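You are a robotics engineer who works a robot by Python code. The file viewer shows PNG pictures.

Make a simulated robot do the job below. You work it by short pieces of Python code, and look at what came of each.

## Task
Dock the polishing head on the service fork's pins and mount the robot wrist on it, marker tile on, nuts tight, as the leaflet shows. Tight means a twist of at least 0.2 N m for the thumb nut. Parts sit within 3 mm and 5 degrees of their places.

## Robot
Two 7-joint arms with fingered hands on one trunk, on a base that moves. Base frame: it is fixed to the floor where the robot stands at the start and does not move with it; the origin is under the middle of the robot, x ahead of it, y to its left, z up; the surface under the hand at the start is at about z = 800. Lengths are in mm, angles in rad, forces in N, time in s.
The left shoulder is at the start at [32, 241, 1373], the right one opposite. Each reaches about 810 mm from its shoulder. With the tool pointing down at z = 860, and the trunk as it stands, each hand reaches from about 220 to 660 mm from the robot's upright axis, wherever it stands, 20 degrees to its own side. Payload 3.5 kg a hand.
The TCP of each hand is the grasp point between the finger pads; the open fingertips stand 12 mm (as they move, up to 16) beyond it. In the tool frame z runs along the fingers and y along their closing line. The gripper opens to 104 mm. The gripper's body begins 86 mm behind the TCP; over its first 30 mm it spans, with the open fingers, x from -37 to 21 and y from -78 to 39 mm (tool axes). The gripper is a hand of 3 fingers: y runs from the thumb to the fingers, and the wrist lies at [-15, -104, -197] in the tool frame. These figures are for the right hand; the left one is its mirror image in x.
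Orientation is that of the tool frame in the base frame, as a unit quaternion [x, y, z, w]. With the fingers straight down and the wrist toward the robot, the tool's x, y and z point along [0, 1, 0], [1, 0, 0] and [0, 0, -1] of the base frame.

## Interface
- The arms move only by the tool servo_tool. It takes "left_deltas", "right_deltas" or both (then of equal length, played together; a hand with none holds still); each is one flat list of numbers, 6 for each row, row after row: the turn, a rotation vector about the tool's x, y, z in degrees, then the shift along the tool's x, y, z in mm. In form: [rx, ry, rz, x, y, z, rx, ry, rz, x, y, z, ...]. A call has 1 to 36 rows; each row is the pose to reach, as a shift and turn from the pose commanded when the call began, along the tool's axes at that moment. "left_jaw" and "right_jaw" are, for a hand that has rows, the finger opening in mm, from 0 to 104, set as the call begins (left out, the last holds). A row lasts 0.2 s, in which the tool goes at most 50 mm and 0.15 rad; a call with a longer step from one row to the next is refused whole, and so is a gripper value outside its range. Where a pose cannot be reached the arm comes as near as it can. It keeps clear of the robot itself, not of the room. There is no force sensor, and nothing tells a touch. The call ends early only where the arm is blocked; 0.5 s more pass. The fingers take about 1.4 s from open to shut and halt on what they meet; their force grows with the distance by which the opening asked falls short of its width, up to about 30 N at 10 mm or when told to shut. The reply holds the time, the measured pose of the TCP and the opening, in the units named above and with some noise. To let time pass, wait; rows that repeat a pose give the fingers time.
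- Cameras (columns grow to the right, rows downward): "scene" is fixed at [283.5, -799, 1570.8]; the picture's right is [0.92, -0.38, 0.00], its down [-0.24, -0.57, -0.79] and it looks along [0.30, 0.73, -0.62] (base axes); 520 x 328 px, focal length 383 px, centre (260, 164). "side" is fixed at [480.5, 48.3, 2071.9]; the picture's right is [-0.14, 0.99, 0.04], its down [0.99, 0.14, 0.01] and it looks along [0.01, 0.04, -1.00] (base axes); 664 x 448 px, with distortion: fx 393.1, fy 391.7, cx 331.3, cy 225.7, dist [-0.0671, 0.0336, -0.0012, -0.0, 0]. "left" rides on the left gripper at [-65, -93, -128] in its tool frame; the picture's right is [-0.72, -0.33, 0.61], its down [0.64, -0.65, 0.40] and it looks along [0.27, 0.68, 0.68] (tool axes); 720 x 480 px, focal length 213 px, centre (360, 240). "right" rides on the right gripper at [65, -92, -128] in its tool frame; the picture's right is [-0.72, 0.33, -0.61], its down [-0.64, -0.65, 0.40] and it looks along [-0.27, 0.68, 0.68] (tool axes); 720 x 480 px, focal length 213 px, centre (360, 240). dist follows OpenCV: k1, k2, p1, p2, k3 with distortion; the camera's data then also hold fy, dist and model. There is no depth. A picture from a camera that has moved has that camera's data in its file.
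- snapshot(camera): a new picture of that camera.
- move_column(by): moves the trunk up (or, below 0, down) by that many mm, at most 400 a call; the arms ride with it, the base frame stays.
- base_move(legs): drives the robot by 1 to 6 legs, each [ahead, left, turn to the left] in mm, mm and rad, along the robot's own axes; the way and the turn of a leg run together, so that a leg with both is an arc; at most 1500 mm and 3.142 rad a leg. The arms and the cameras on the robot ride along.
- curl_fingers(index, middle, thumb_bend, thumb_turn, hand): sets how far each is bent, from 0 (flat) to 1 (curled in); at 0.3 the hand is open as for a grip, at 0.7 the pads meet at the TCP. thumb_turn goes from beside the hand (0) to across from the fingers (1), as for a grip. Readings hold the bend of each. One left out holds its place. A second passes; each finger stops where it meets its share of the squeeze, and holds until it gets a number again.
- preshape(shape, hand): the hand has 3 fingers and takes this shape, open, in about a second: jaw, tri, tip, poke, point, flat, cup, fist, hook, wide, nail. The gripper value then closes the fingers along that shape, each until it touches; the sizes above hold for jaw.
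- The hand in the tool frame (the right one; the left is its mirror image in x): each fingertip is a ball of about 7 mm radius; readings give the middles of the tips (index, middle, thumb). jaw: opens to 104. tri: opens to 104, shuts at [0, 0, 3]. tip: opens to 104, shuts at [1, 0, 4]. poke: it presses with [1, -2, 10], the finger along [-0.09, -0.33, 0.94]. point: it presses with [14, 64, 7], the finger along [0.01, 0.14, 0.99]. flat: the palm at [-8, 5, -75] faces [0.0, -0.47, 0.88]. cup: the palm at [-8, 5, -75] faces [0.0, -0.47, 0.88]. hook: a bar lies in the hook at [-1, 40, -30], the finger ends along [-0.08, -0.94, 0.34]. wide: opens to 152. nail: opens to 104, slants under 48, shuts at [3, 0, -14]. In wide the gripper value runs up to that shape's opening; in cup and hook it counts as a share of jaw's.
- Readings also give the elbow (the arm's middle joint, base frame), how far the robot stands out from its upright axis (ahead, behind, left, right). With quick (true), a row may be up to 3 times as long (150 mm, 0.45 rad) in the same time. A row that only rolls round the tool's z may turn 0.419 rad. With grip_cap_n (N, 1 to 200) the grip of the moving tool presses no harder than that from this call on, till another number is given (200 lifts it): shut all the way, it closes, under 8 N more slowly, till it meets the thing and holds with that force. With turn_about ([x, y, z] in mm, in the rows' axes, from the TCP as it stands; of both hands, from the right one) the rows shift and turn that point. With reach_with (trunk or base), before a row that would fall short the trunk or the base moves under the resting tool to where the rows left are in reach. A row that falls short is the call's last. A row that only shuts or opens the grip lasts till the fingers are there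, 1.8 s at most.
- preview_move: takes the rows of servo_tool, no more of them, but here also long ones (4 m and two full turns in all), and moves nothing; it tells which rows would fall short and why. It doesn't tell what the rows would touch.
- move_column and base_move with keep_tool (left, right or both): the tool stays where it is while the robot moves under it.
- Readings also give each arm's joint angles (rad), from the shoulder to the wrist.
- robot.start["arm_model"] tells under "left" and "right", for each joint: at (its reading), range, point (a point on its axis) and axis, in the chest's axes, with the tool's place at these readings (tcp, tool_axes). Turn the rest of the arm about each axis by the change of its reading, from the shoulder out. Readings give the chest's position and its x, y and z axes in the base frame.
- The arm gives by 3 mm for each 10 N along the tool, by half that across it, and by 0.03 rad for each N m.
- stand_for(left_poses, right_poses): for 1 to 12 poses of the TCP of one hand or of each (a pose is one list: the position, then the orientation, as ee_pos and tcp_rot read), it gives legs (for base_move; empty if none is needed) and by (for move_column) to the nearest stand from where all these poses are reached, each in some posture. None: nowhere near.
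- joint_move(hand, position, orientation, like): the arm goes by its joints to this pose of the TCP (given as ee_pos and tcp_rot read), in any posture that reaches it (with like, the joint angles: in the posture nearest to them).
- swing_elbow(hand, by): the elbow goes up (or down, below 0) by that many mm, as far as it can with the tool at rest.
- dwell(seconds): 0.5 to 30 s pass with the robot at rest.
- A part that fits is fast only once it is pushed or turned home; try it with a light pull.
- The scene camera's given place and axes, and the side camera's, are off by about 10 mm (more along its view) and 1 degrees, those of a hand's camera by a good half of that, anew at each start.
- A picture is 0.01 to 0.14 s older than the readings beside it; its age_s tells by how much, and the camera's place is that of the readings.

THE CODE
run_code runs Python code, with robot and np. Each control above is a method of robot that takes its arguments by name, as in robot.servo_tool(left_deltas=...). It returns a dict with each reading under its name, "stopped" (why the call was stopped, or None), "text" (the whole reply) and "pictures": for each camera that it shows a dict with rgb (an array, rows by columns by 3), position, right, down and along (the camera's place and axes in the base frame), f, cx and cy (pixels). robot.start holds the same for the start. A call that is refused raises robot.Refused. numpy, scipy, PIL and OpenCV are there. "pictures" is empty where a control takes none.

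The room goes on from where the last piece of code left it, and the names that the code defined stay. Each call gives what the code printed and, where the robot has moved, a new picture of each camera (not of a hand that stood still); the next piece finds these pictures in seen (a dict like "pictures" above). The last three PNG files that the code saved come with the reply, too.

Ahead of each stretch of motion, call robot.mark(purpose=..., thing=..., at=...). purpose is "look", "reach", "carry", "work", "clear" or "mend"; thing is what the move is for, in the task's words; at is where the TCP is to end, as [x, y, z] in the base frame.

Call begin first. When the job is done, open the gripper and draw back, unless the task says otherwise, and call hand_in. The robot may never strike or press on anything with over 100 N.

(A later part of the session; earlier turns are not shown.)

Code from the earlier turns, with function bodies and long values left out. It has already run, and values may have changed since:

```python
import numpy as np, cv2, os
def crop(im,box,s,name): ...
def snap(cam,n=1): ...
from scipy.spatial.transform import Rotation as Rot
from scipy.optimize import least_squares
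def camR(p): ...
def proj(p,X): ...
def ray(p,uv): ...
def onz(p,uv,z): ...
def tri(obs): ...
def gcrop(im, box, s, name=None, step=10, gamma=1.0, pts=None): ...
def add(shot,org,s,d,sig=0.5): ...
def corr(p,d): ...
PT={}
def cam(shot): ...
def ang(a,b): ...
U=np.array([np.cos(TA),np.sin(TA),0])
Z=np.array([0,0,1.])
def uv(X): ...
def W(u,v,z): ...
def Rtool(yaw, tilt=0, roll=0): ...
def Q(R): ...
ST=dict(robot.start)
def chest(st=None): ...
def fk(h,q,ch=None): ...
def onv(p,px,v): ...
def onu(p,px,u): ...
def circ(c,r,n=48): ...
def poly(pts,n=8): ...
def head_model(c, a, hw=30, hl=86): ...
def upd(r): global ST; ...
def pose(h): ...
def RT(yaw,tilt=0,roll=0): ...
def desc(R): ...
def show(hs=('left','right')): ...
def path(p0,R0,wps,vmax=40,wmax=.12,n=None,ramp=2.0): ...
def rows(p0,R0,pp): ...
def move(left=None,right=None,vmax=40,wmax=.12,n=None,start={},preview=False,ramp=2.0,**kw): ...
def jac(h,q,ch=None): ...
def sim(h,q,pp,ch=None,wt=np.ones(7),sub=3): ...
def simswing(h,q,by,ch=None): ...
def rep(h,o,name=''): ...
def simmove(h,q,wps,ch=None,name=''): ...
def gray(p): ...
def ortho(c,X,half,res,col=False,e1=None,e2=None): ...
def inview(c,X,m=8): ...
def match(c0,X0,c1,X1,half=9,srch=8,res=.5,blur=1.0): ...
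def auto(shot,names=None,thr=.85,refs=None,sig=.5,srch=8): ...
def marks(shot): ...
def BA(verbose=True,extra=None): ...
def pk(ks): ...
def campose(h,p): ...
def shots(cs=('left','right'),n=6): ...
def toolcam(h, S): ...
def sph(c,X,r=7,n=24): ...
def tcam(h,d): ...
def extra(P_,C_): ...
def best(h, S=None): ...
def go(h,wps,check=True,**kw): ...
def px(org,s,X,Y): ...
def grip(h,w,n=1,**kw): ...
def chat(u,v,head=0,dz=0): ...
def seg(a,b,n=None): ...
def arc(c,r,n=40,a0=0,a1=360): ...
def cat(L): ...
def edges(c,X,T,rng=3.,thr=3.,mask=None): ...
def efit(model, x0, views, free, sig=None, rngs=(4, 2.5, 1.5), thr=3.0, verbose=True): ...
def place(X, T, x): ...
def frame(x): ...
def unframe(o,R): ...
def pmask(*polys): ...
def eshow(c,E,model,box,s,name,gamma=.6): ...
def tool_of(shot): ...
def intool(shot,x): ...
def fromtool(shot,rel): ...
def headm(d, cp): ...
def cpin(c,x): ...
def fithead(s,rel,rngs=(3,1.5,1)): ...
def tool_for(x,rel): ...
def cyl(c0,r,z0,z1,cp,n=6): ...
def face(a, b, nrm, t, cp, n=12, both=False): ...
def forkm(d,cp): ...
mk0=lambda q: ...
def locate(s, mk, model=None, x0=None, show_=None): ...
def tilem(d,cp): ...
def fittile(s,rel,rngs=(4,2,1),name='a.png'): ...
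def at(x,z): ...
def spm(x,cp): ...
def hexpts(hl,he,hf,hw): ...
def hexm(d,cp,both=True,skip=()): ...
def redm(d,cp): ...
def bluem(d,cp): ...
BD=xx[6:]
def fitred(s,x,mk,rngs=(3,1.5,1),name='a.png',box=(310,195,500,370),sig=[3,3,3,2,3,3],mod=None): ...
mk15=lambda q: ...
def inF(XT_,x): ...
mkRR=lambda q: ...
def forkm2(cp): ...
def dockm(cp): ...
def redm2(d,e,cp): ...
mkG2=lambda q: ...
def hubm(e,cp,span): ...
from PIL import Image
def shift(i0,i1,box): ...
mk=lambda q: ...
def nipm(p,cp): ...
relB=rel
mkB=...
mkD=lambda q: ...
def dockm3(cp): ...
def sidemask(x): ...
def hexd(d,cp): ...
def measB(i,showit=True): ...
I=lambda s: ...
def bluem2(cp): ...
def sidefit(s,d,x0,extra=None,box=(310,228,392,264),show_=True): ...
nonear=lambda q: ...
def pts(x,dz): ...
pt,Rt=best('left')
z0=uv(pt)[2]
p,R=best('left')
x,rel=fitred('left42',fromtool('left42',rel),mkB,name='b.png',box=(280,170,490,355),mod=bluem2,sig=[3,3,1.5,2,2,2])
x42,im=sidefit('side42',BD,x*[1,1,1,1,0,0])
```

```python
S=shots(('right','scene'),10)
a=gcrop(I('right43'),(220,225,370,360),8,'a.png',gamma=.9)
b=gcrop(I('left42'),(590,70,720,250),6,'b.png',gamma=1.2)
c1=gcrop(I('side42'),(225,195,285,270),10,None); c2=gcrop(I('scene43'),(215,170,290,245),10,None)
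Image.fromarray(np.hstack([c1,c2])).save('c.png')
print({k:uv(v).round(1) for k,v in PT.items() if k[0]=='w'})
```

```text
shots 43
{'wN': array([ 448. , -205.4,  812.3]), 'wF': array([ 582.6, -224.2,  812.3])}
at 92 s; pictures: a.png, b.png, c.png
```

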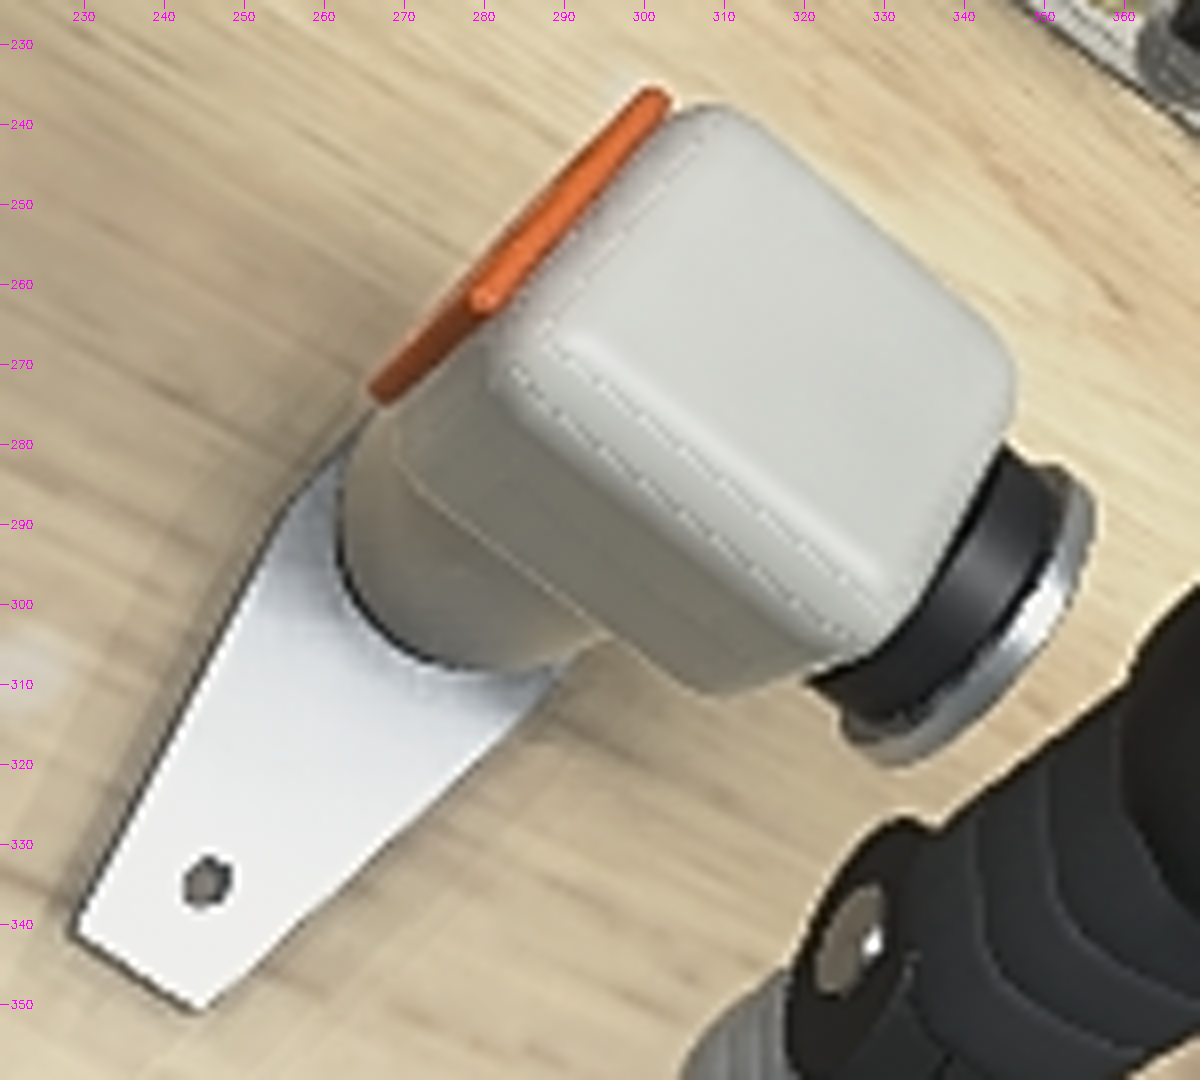

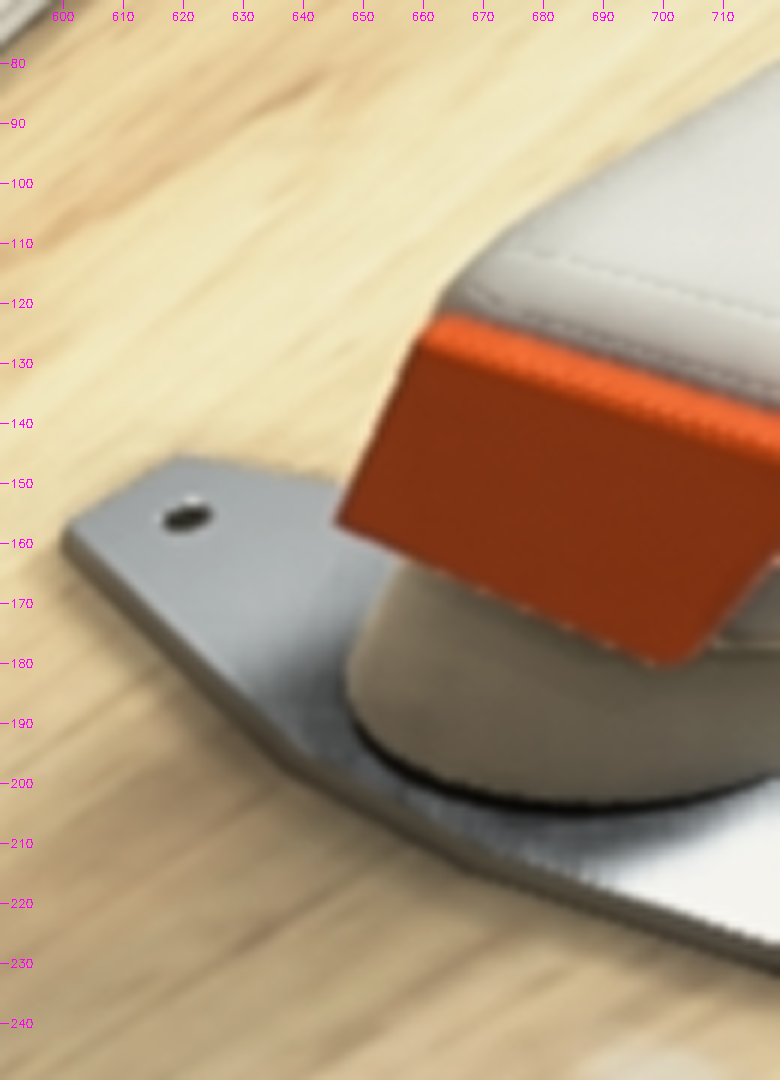

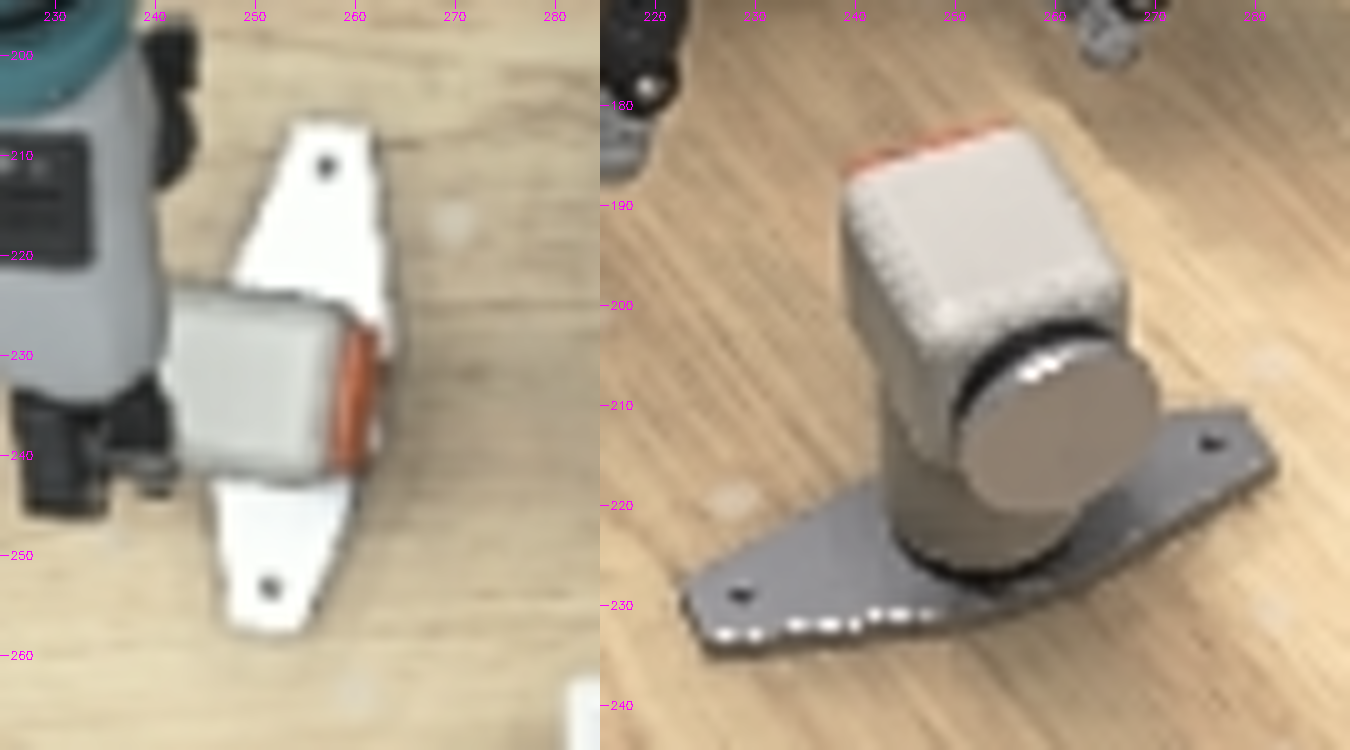

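```python
def rbox(lo,hi,r,cp,n=8,trim=1.):
    # silhouette lines of a rounded box
    lo=np.array(lo,float)+r; hi=np.array(hi,float)-r; L=[]
    for ax in range(3):
        i,j=[k for k in range(3) if k!=ax]
        for si in(0,1):
            for sj in(0,1):
                c=np.zeros(3); c[i]=(lo,hi)[si][i]; c[j]=(lo,hi)[sj][j]
                d=np.array([cp[i]-c[i],cp[j]-c[j]]); D=np.linalg.norm(d); a=np.arctan2(d[1],d[0])
                for s in(1,-1):
                    b=a+s*np.arccos(r/D); nn=np.array([np.cos(b),np.sin(b)])
                    L.append((ax,i,j,c,nn,nn[0]*(2*si-1)>=0 and nn[1]*(2*sj-1)>=0))
    return L,lo,hi
def rboxm(lo,hi,r,cp,sel=None,n=8):
    L,lo,hi=rbox(lo,hi,r,cp); sel=sel if sel is not None else [l[5] for l in L]; out=[]
    for l,s in zip(L,sel):
        if not s: continue
        ax,i,j,c,nn,_=l; A=c.copy(); A[i]+=r*nn[0]; A[j]+=r*nn[1]; B=A.copy(); A[ax]=lo[ax]+1; B[ax]=hi[ax]-1; out.append(seg(A,B,n))
    return cat(out),sel
def discx(x,zc,r,n=24):
    t=np.radians(np.arange(n)*360/n); return np.c_[np.full(n,x),r*np.cos(t),zc+r*np.sin(t)],np.c_[0*t,-np.sin(t),np.cos(t)]
WD=np.array([-28.,38,27,45,100,8, -33,22,58,92, 56,72,25, 26.])
FLD=np.array([81.73,11.04,16.31,27.88,6.,67.93,3.2])
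def wristm(d,cp,sel=None,fl=True):
    xa,xb_,hw,z0,z1,rr,xo,ho,zo0,zo1,xd,zc,rd,rn=d
    m,sel=rboxm([xa,-hw,z0],[xb_,hw,z1],rr,cp,sel); L=[m]
    if fl: L.append(bluem(FLD,cp))
    L+= [seg(np.array([xo,-ho+2,z]),np.array([xo,ho-2,z]),8) for z in(zo0,zo1)]+[seg(np.array([xo,y,zo0+2]),np.array([xo,y,zo1-2]),6) for y in(ho,-ho)]
    L.append(discx(xd,zc,rd)); a=np.degrees(np.arctan2(cp[1],cp[0])); L.append(arc([0,0,0],rn,12,a-70,a+70))
    return cat(L)
XW=np.array([515.3,-214.8,810.,-98,0,0])
views={'right43':(220,225,370,360),'left42':(590,70,720,250),'scene43':(215,170,290,245),'side42':(225,195,285,270)}
def showW(d,x,name='a.png'):
    ims=[]
    for s,bx in views.items():
        c=cam(s); sc=max(1,int(round(720/(bx[3]-bx[1])))); im=gcrop(I(s),bx,sc,None,20,pts=proj(c,place(*wristm(d,cpin(c,x)),x)[0])); o=np.zeros((760,760,3),np.uint8); im=im[:760,:760]; o[:im.shape[0],:im.shape[1]]=im; ims.append(o)
    Image.fromarray(np.vstack([np.hstack(ims[:2]),np.hstack(ims[2:])])).save(name)
showW(WD,XW)
```

```text
at 92 s; pictures: a.png
```

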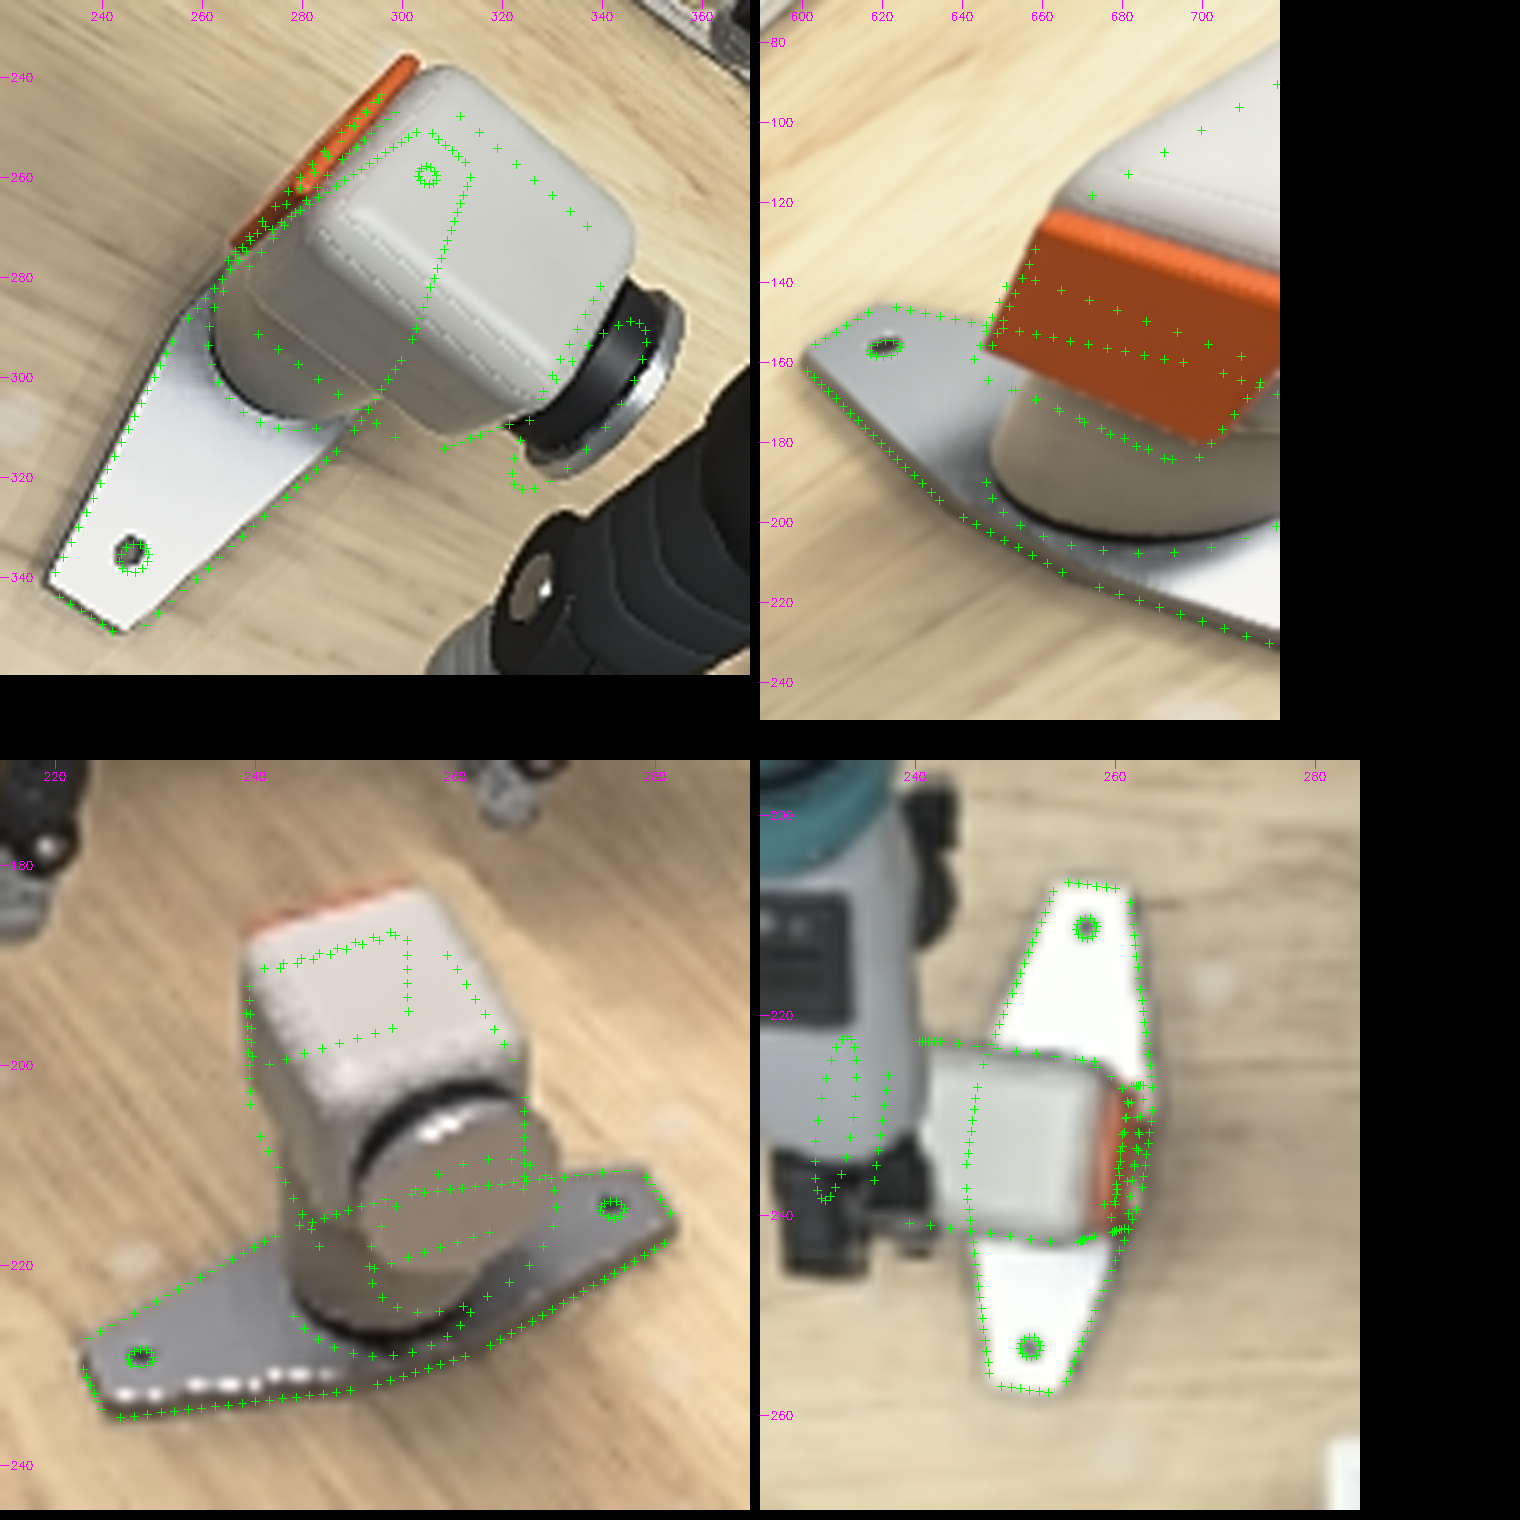

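```python
def hitbox(X,cp,lo,hi):
    d=cp-X; 
    with np.errstate(divide='ignore',invalid='ignore'):
        t0=(np.array(lo)-X)/d; t1=(np.array(hi)-X)/d
    tn=np.minimum(t0,t1).max(1); tf=np.maximum(t0,t1).min(1); return (tn<tf)&(tf>0.003)
def hitcyl(X,cp,r,z0,z1):
    out=np.zeros(len(X),bool)
    for t in np.linspace(.004,1,400):
        P_=X+(cp-X)*t; out|=(np.hypot(P_[:,0],P_[:,1])<r)&(P_[:,2]>z0)&(P_[:,2]<z1)
    return out
def wvis(d,cp,X,m=2.5):
    xa,xb_,hw,z0,z1,rr,xo,ho,zo0,zo1,xd,zc,rd,rn=d
    return ~(hitbox(X,cp,[xa+m,-hw+m,z0+m],[xb_-m,hw-m,z1-m])|hitcyl(X,cp,rn-1,0,z0+10)|hitbox(X,cp,[xo+.5,-ho+.5,zo0+.5],[xa+3,ho-.5,zo1-.5])|hitbox(X,cp,[xb_,-rd*.8,zc-rd*.8],[xd-.5,rd*.8,zc+rd*.8]))
WD=np.array([-28.,38,27,56,116,8, -33,22,62,107, 56,88,25, 25.])
vs=['right43','left42','scene43','side42']; mks={'side42':lambda q:q[:,0]>242}
par=np.r_[WD,XW[:4],6.]
for it,rng in enumerate((4,3,2,1.2)):
    d=par[:14]; x=np.r_[par[14:18],0,0]; FLD[4]=par[18]
    cps=[cpin(cam(s),x) for s in vs]; sels=[rboxm([d[0],-d[2],d[3]],[d[1],d[2],d[4]],d[5],cp)[1] for cp in cps]
    viss=[wvis(d,cp,wristm(d,cp,se)[0]) for cp,se in zip(cps,sels)]
    def mod(p,i):
        FLD[4]=p[18]; X,T=wristm(p[:14],cps[i],sels[i]); return place(X[viss[i]],T[viss[i]],np.r_[p[14:18],0,0])
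    par,E=efit(mod,par,[(cam(s),mks.get(s)) for s in vs],range(19),sig=[8]*14+[3,3,3,2,3],rngs=(rng,),verbose=it==3)
WD=par[:14]; XW=np.r_[par[14:18],0,0]; FLD[4]=par[18]; showW(WD,XW)
```

```text
fit [ -35.49   55.04   30.02   55.    110.04   21.95  -29.97   22.37   61.82  102.25   55.49   87.08   26.72   24.28  515.62 -214.15  811.03  -98.64
   -0.28] n [103, 74, 156, 125] med px 0.23 sd [0.14 8.   0.24 1.05 5.44 1.58 8.   8.   8.   8.   0.23 0.4  0.27 0.14 0.07 0.07 0.17 0.06 0.23]
at 92 s; pictures: a.png
```

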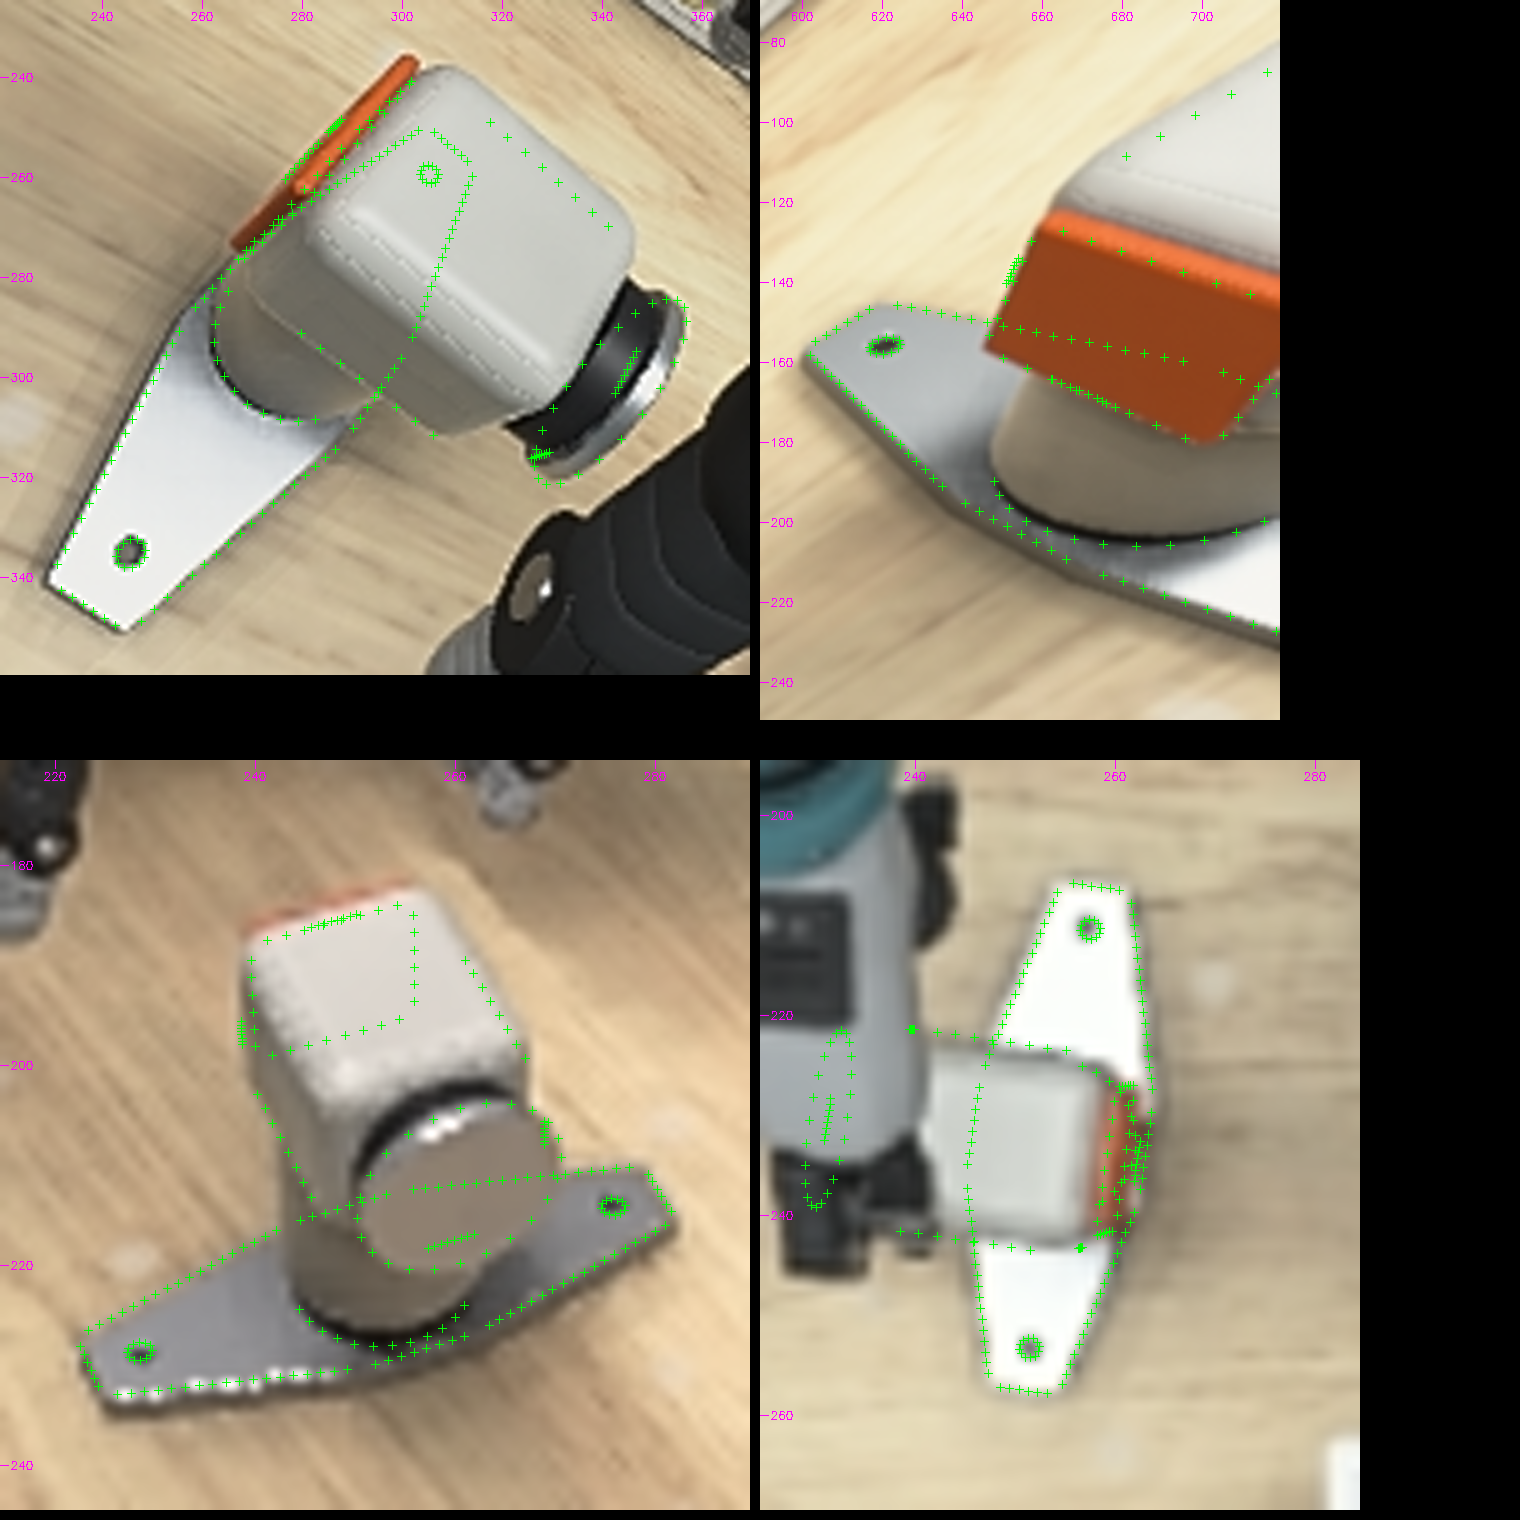

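```python
def rays(s,px):
    c=cam(s); return c['position'],np.array([ (lambda P_:(P_-c['position'])/np.linalg.norm(P_-c['position']))(onz(c,np.array(p,float),850.)) for p in px])
def sdfbox(P_,lo,hi,r):
    c=(np.array(lo)+hi)/2; h=(np.array(hi)-lo)/2-r; q=np.abs(P_-c)-h; return np.linalg.norm(np.maximum(q,0),axis=-1)+np.minimum(q.max(-1),0)-r
XW=np.array([515.5,-214.4,810.8,-98.3,0,0]); o,A=frame(XW)
sil={'right43':[(317,241),(328,251),(339,261),(346.3,271),(341,287),(337,297),(297,305),(303,309.5),(316,309.5),(309,237.5)],
 'left42':[(690,94),(710,83.5),(670,111)],'scene43':[(238.5,193),(238.8,198),(260.5,187.5),(264,193.5),(267,201)],'side42':[(250,223.2),(244,222.6),(250,242.7),(244,242)]}
RR={s:rays(s,p) for s,p in sil.items()}
def f(p):
    out=[]
    for s,(c,D) in RR.items():
        c_=A.T@(c-o); D_=D@A; t=np.linalg.norm(c_-[0,0,85])+np.linspace(-90,90,721); P_=c_+D_[:,None]*t[None,:,None]
        out+=list(sdfbox(P_,[p[0],-p[2],p[3]],[p[1],p[2],p[4]],p[5]).min(1))
    return np.r_[out,(p[5]-9)/2,(p[0]+28)/3]
sl=least_squares(f,[-28,38,27,56,116,9],loss='soft_l1'); print(sl.x,sl.fun.round(1))
op={'right43':[((278.5,261.5),1,1),((300,235.5),0,1),((265.7,273),1,0)],'left42':[((658.5,127),0,1),((645.5,156.5),0,0),((700,181),1,0)]}
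def g(p):
    out=[]
    for s,L in op.items():
        for px,near,top in L:
            out+=list(proj(cam(s),(o+A@np.array([p[0],-p[1] if near else p[1],p[3] if top else p[2]]))[None])[0]-px)
    return out
s2=least_squares(g,[-33,22,62,107]); print(s2.x,np.round(s2.fun,1)); print(uv(o+A@np.array([0,-68,0])))
WD=np.r_[sl.x,s2.x,55.5,87,26.5,24.5]; FLD[4]=8; showW(WD,XW)
```

```text
[-30.27  37.68  27.79  57.95 115.59  10.39] [ 0.5  0.3  0.1 -1.3  0.   1.3  0.  -0.1 -0.7  0.1  1.6  0.4 -1.4  0.5  0.4 -1.8 -2.4  0.4  0.8  0.1 -0.4 -0.1  0.7 -0.8]
[-33.56  20.89  67.35 105.24] [ 0.3  0.7  1.4  1.3  1.   0.5 -1.  -0.5 -1.1 -0.1 -1.4 -1.2]
[ 448.21 -204.58  810.8 ]
at 92 s; pictures: a.png
```

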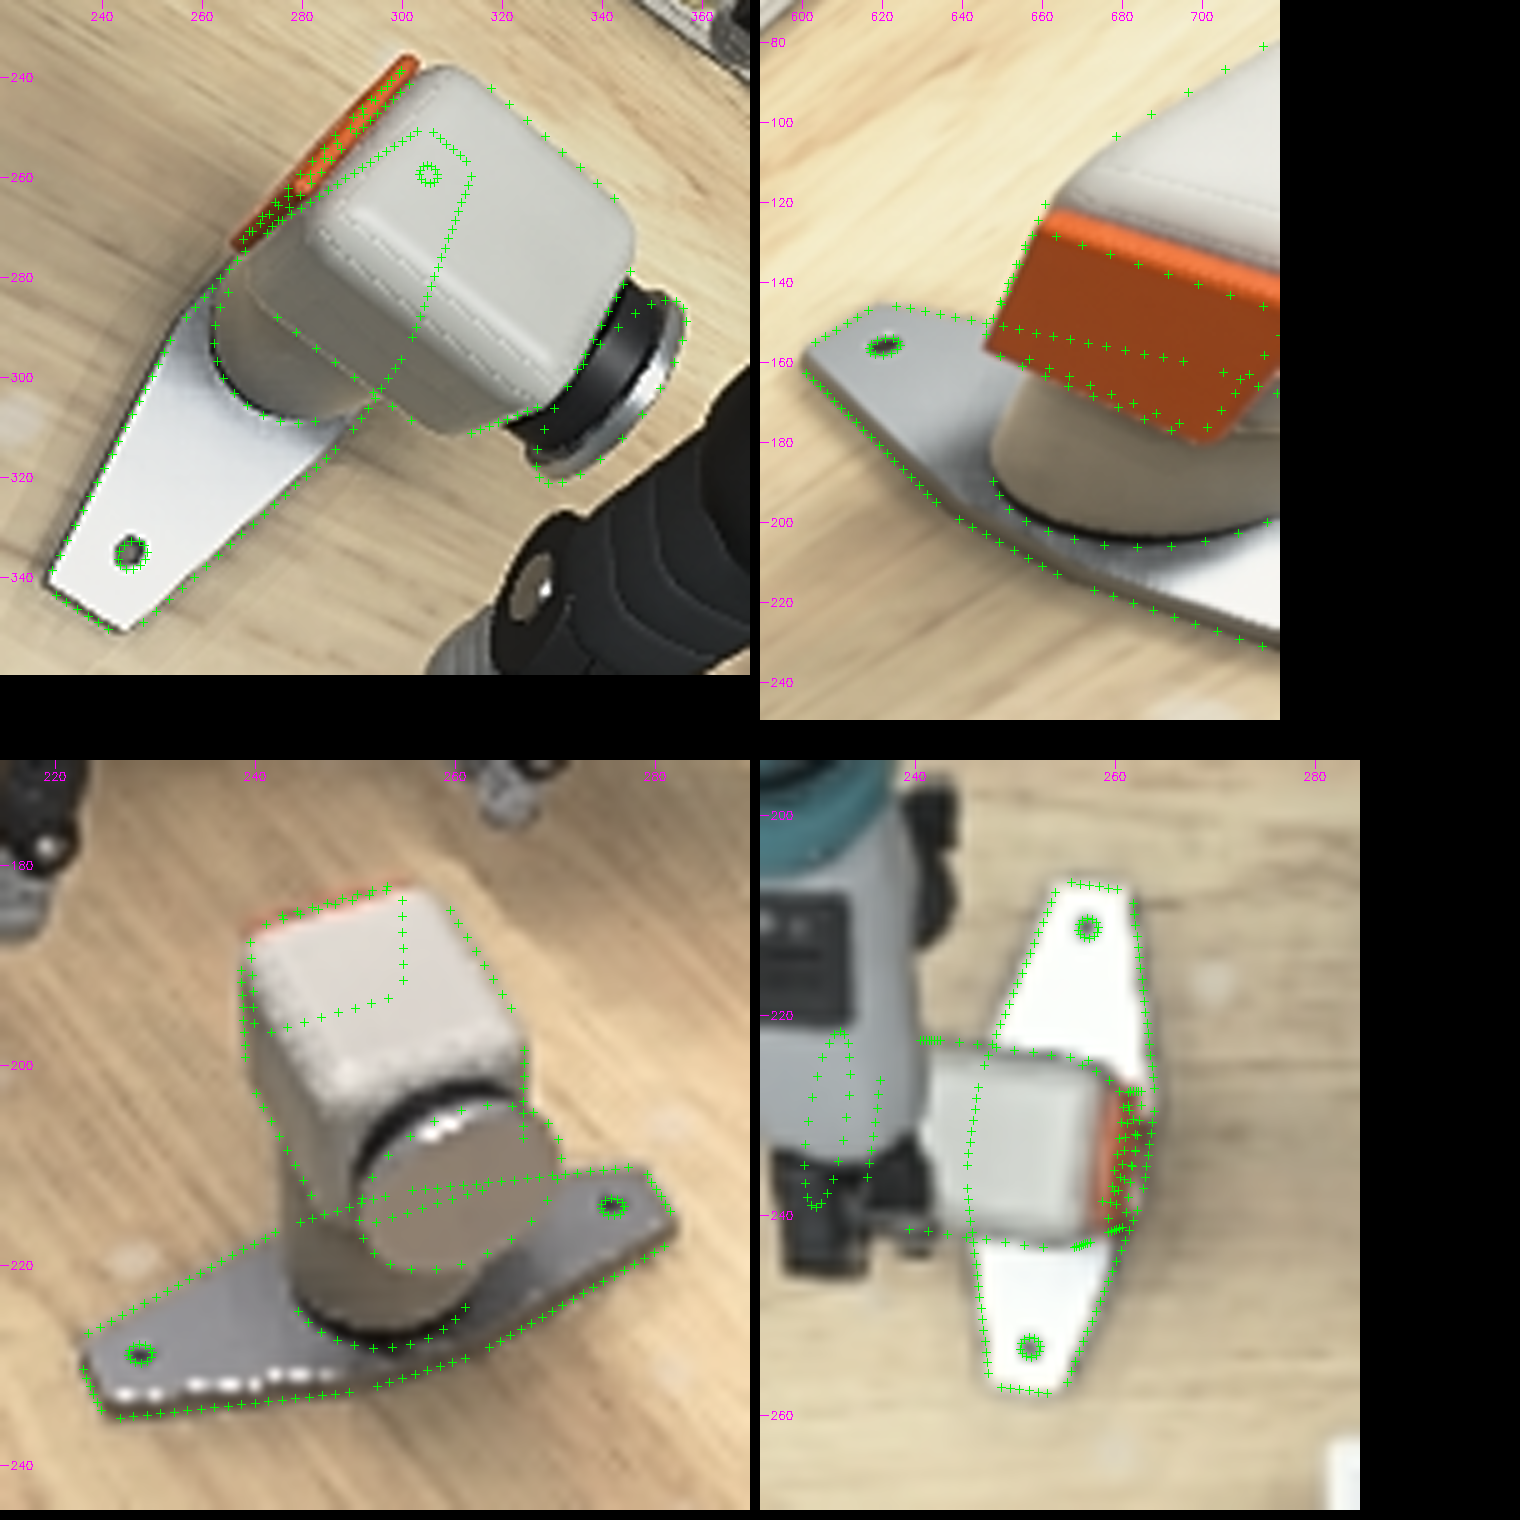

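```python
def toolgrid(s,h,box,sc,xplane=0,name=None,tp=None):
    p,R=tp or best(h); c=cam(s); im=gcrop(I(s),box,sc,None,1000,gamma=.7)
    for y in range(-100,81,20):
        P_=proj(c,np.array([p+R@[xplane,y,z] for z in(-160,20)])); P_=((P_-box[:2]+.5)*sc).astype(int); cv2.line(im,tuple(map(int,P_[0])),tuple(map(int,P_[1])),(255,255,0) if y==0 else (0,255,0),1); cv2.putText(im,str(y),tuple(map(int,P_[1])),0,.45,(255,0,255),1)
    for z in range(-160,21,20):
        P_=proj(c,np.array([p+R@[xplane,y,z] for y in(-100,80)])); P_=((P_-box[:2]+.5)*sc).astype(int); cv2.line(im,tuple(map(int,P_[0])),tuple(map(int,P_[1])),(255,255,0) if z==0 else (0,255,0),1); cv2.putText(im,str(z),tuple(map(int,P_[1])),0,.45,(255,0,255),1)
    if name: Image.fromarray(im).save(name)
    return im
toolgrid('scene43','right',(195,110,295,200),11,name='a.png')
toolgrid('scene43','left',(160,25,250,115),12,name='b.png')
o,A=frame(XW); pg=o+A@np.array([4.7,0,101.5]); print(uv(pg))
q=ST['right_joint angles']
q1=simmove('right',q,[(pg+Z*45,RT(-8.3)),(pg,RT(-8.3))],name='pick')
q2=simmove('right',q1,[(pg+Z*60,RT(-8.3)),(W(500,-190,1100),RT(15)),(W(520,-100,1180),RT(55)),(W(548.6,70.4,1178),RT(89.3))],name='carry')
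q3=simmove('right',q2,[(W(548.6,70.4,1144),RT(89.3))],name='put')
```

```text
[ 514.82 -219.05  912.3 ]
pick elbow vmax -390 zmin 1037 end elbow [ 200. -390. 1037.] wrist vmax -219 q [ 0.61  0.38 -0.79  1.83  0.18 -1.49  0.83] margin [1.76 0.78 1.78 0.44 2.57 0.28 2.17]
carry elbow vmax -174 zmin 1039 end elbow [ 336. -174. 1290.] wrist vmax -34 q [ 1.62 -0.42 -0.67  0.53  1.23 -1.54 -0.84] margin [ 1.34 -0.02  1.78  0.47  1.63  0.16  2.16]
put elbow vmax -178 zmin 1261 end elbow [ 338. -181. 1261.] wrist vmax -34 q [ 1.52 -0.4  -0.71  0.62  1.2  -1.51 -0.83] margin [ 1.4  -0.01  1.86  0.55  1.65  0.48  2.17]
at 92 s; pictures: a.png, b.png
```

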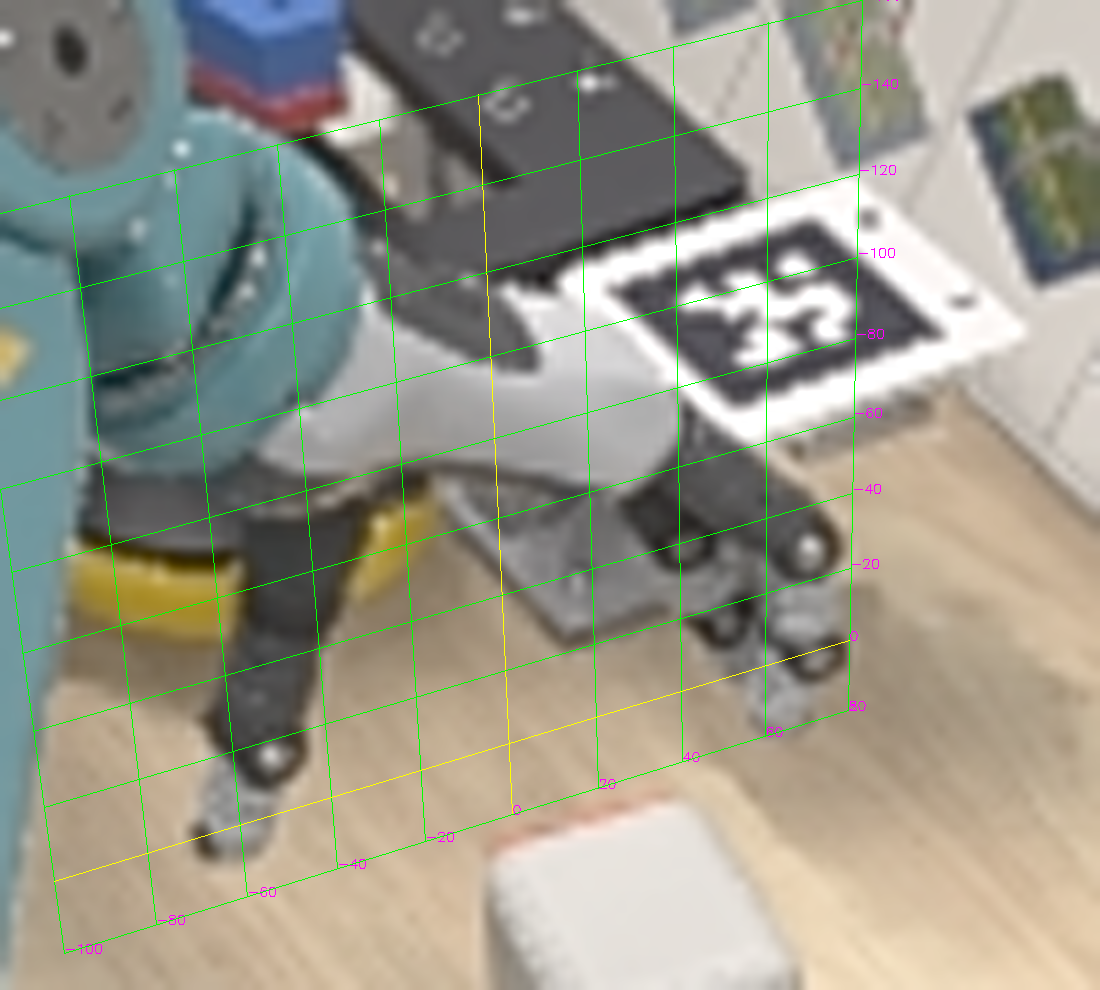

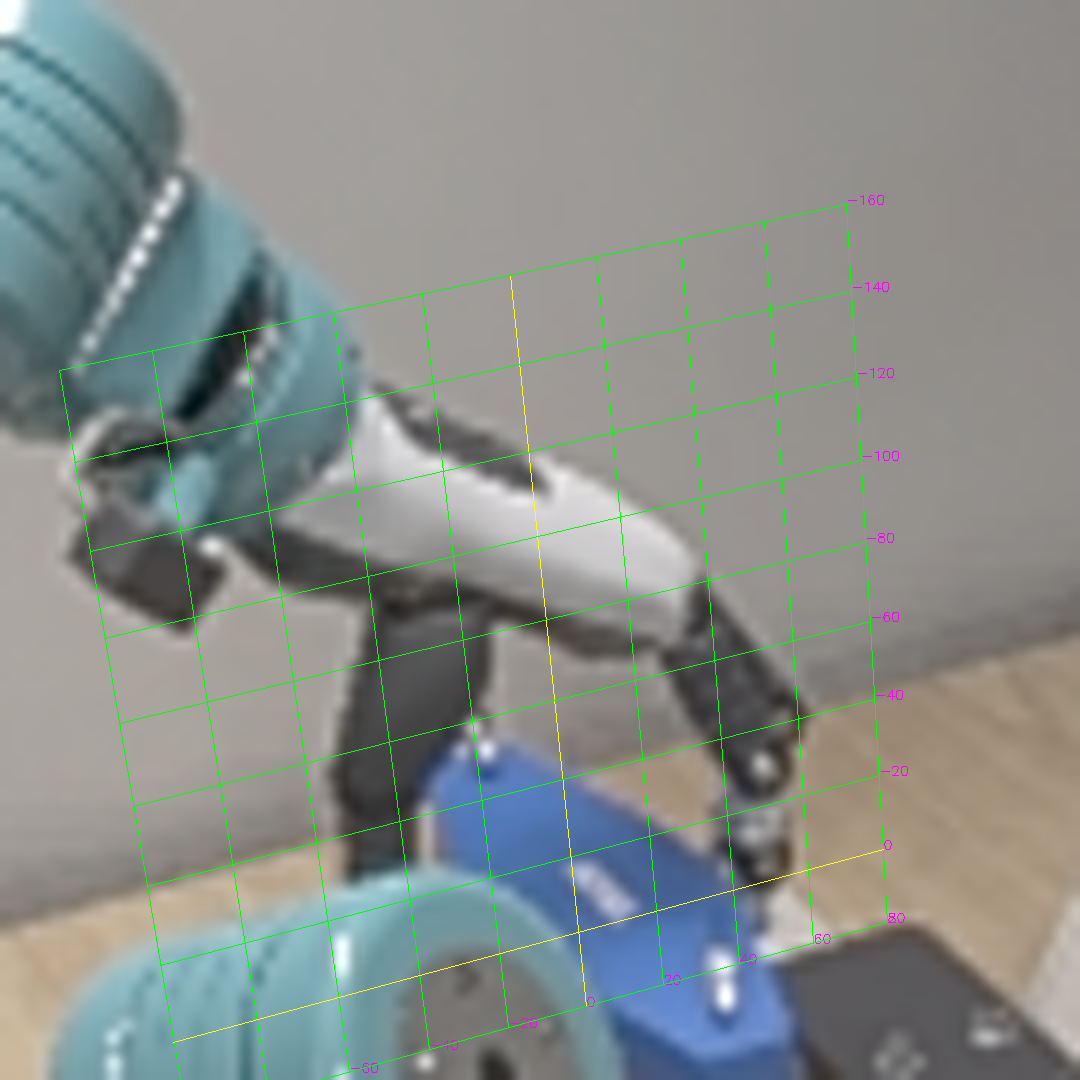

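```python
p0,R0=pose('right')
wps=[(pg,RT(-8.3)),(pg+Z*60,RT(-8.3)),(W(500,-190,1100),RT(15)),(W(520,-100,1180),RT(55)),(W(548.6,70.4,1178),RT(89.3)),(W(548.6,70.4,1144),RT(89.3))]
r=robot.preview_move(right_deltas=rows(p0,R0,wps)); print(r['text'])
for (u,v,dz) in ((35,-30,-100),(35,-30,0),(35,20,-100),(35,20,0),(60,0,-50),(80,-30,-50)):
    ch=chat(u,v,0,dz); print(u,v,dz)
    qq=sim('right',q1,[(pg+Z*60,RT(-8.3))]*2,ch)[-1][0]
    q2=simmove('right',qq,wps[2:5],ch,name='  carry')
```

```text
every row is in reach
right fingertips at the last pose, as now bent (base frame): [[518.0, 203.0, 1141.0], [535.0, 206.0, 1140.0], [539.0, 87.0, 1142.0]]
35 -30 -100
  carry elbow vmax -178 zmin 1055 end elbow [ 340. -178. 1284.] wrist vmax -34 q [ 1.61 -0.41 -0.68  0.58  1.23 -1.55 -0.81] margin [ 1.35 -0.01  1.83  0.46  1.63  0.16  2.19]
35 -30 0
  carry elbow vmax -165 zmin 1138 end elbow [ 316. -165. 1356.] wrist vmax -34 q [ 1.45 -0.43 -0.82  0.38  1.3  -1.36 -1.02] margin [ 1.51 -0.03  1.71  0.35  1.56  0.48  1.98]
35 20 -100
  carry elbow vmax -176 zmin 1062 end elbow [ 352. -176. 1257.] wrist vmax -34 q [ 1.52 -0.24 -0.72  0.84  1.29 -1.63 -0.74] margin [1.44 0.16 1.85 0.45 1.58 0.22 2.26]
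35 20 0
  carry elbow vmax -176 zmin 1146 end elbow [ 327. -176. 1320.] wrist vmax -34 q [ 1.35 -0.22 -0.87  0.74  1.33 -1.44 -0.9 ] margin [1.62 0.18 1.7  0.59 1.54 0.52 2.1 ]
60 0 -50
  carry elbow vmax -199 zmin 1095 end elbow [ 363. -199. 1269.] wrist vmax -34 q [ 1.37 -0.22 -0.81  0.98  1.27 -1.55 -0.69] margin [1.6  0.18 1.76 0.4  1.59 0.31 2.2 ]
80 -30 -50
  carry elbow vmax -212 zmin 1085 end elbow [ 378. -212. 1262.] wrist vmax -34 q [ 1.34 -0.27 -0.81  1.03  1.22 -1.54 -0.61] margin [1.63 0.13 1.75 0.33 1.64 0.24 2.15]
at 92 s; pictures: scene, side
```

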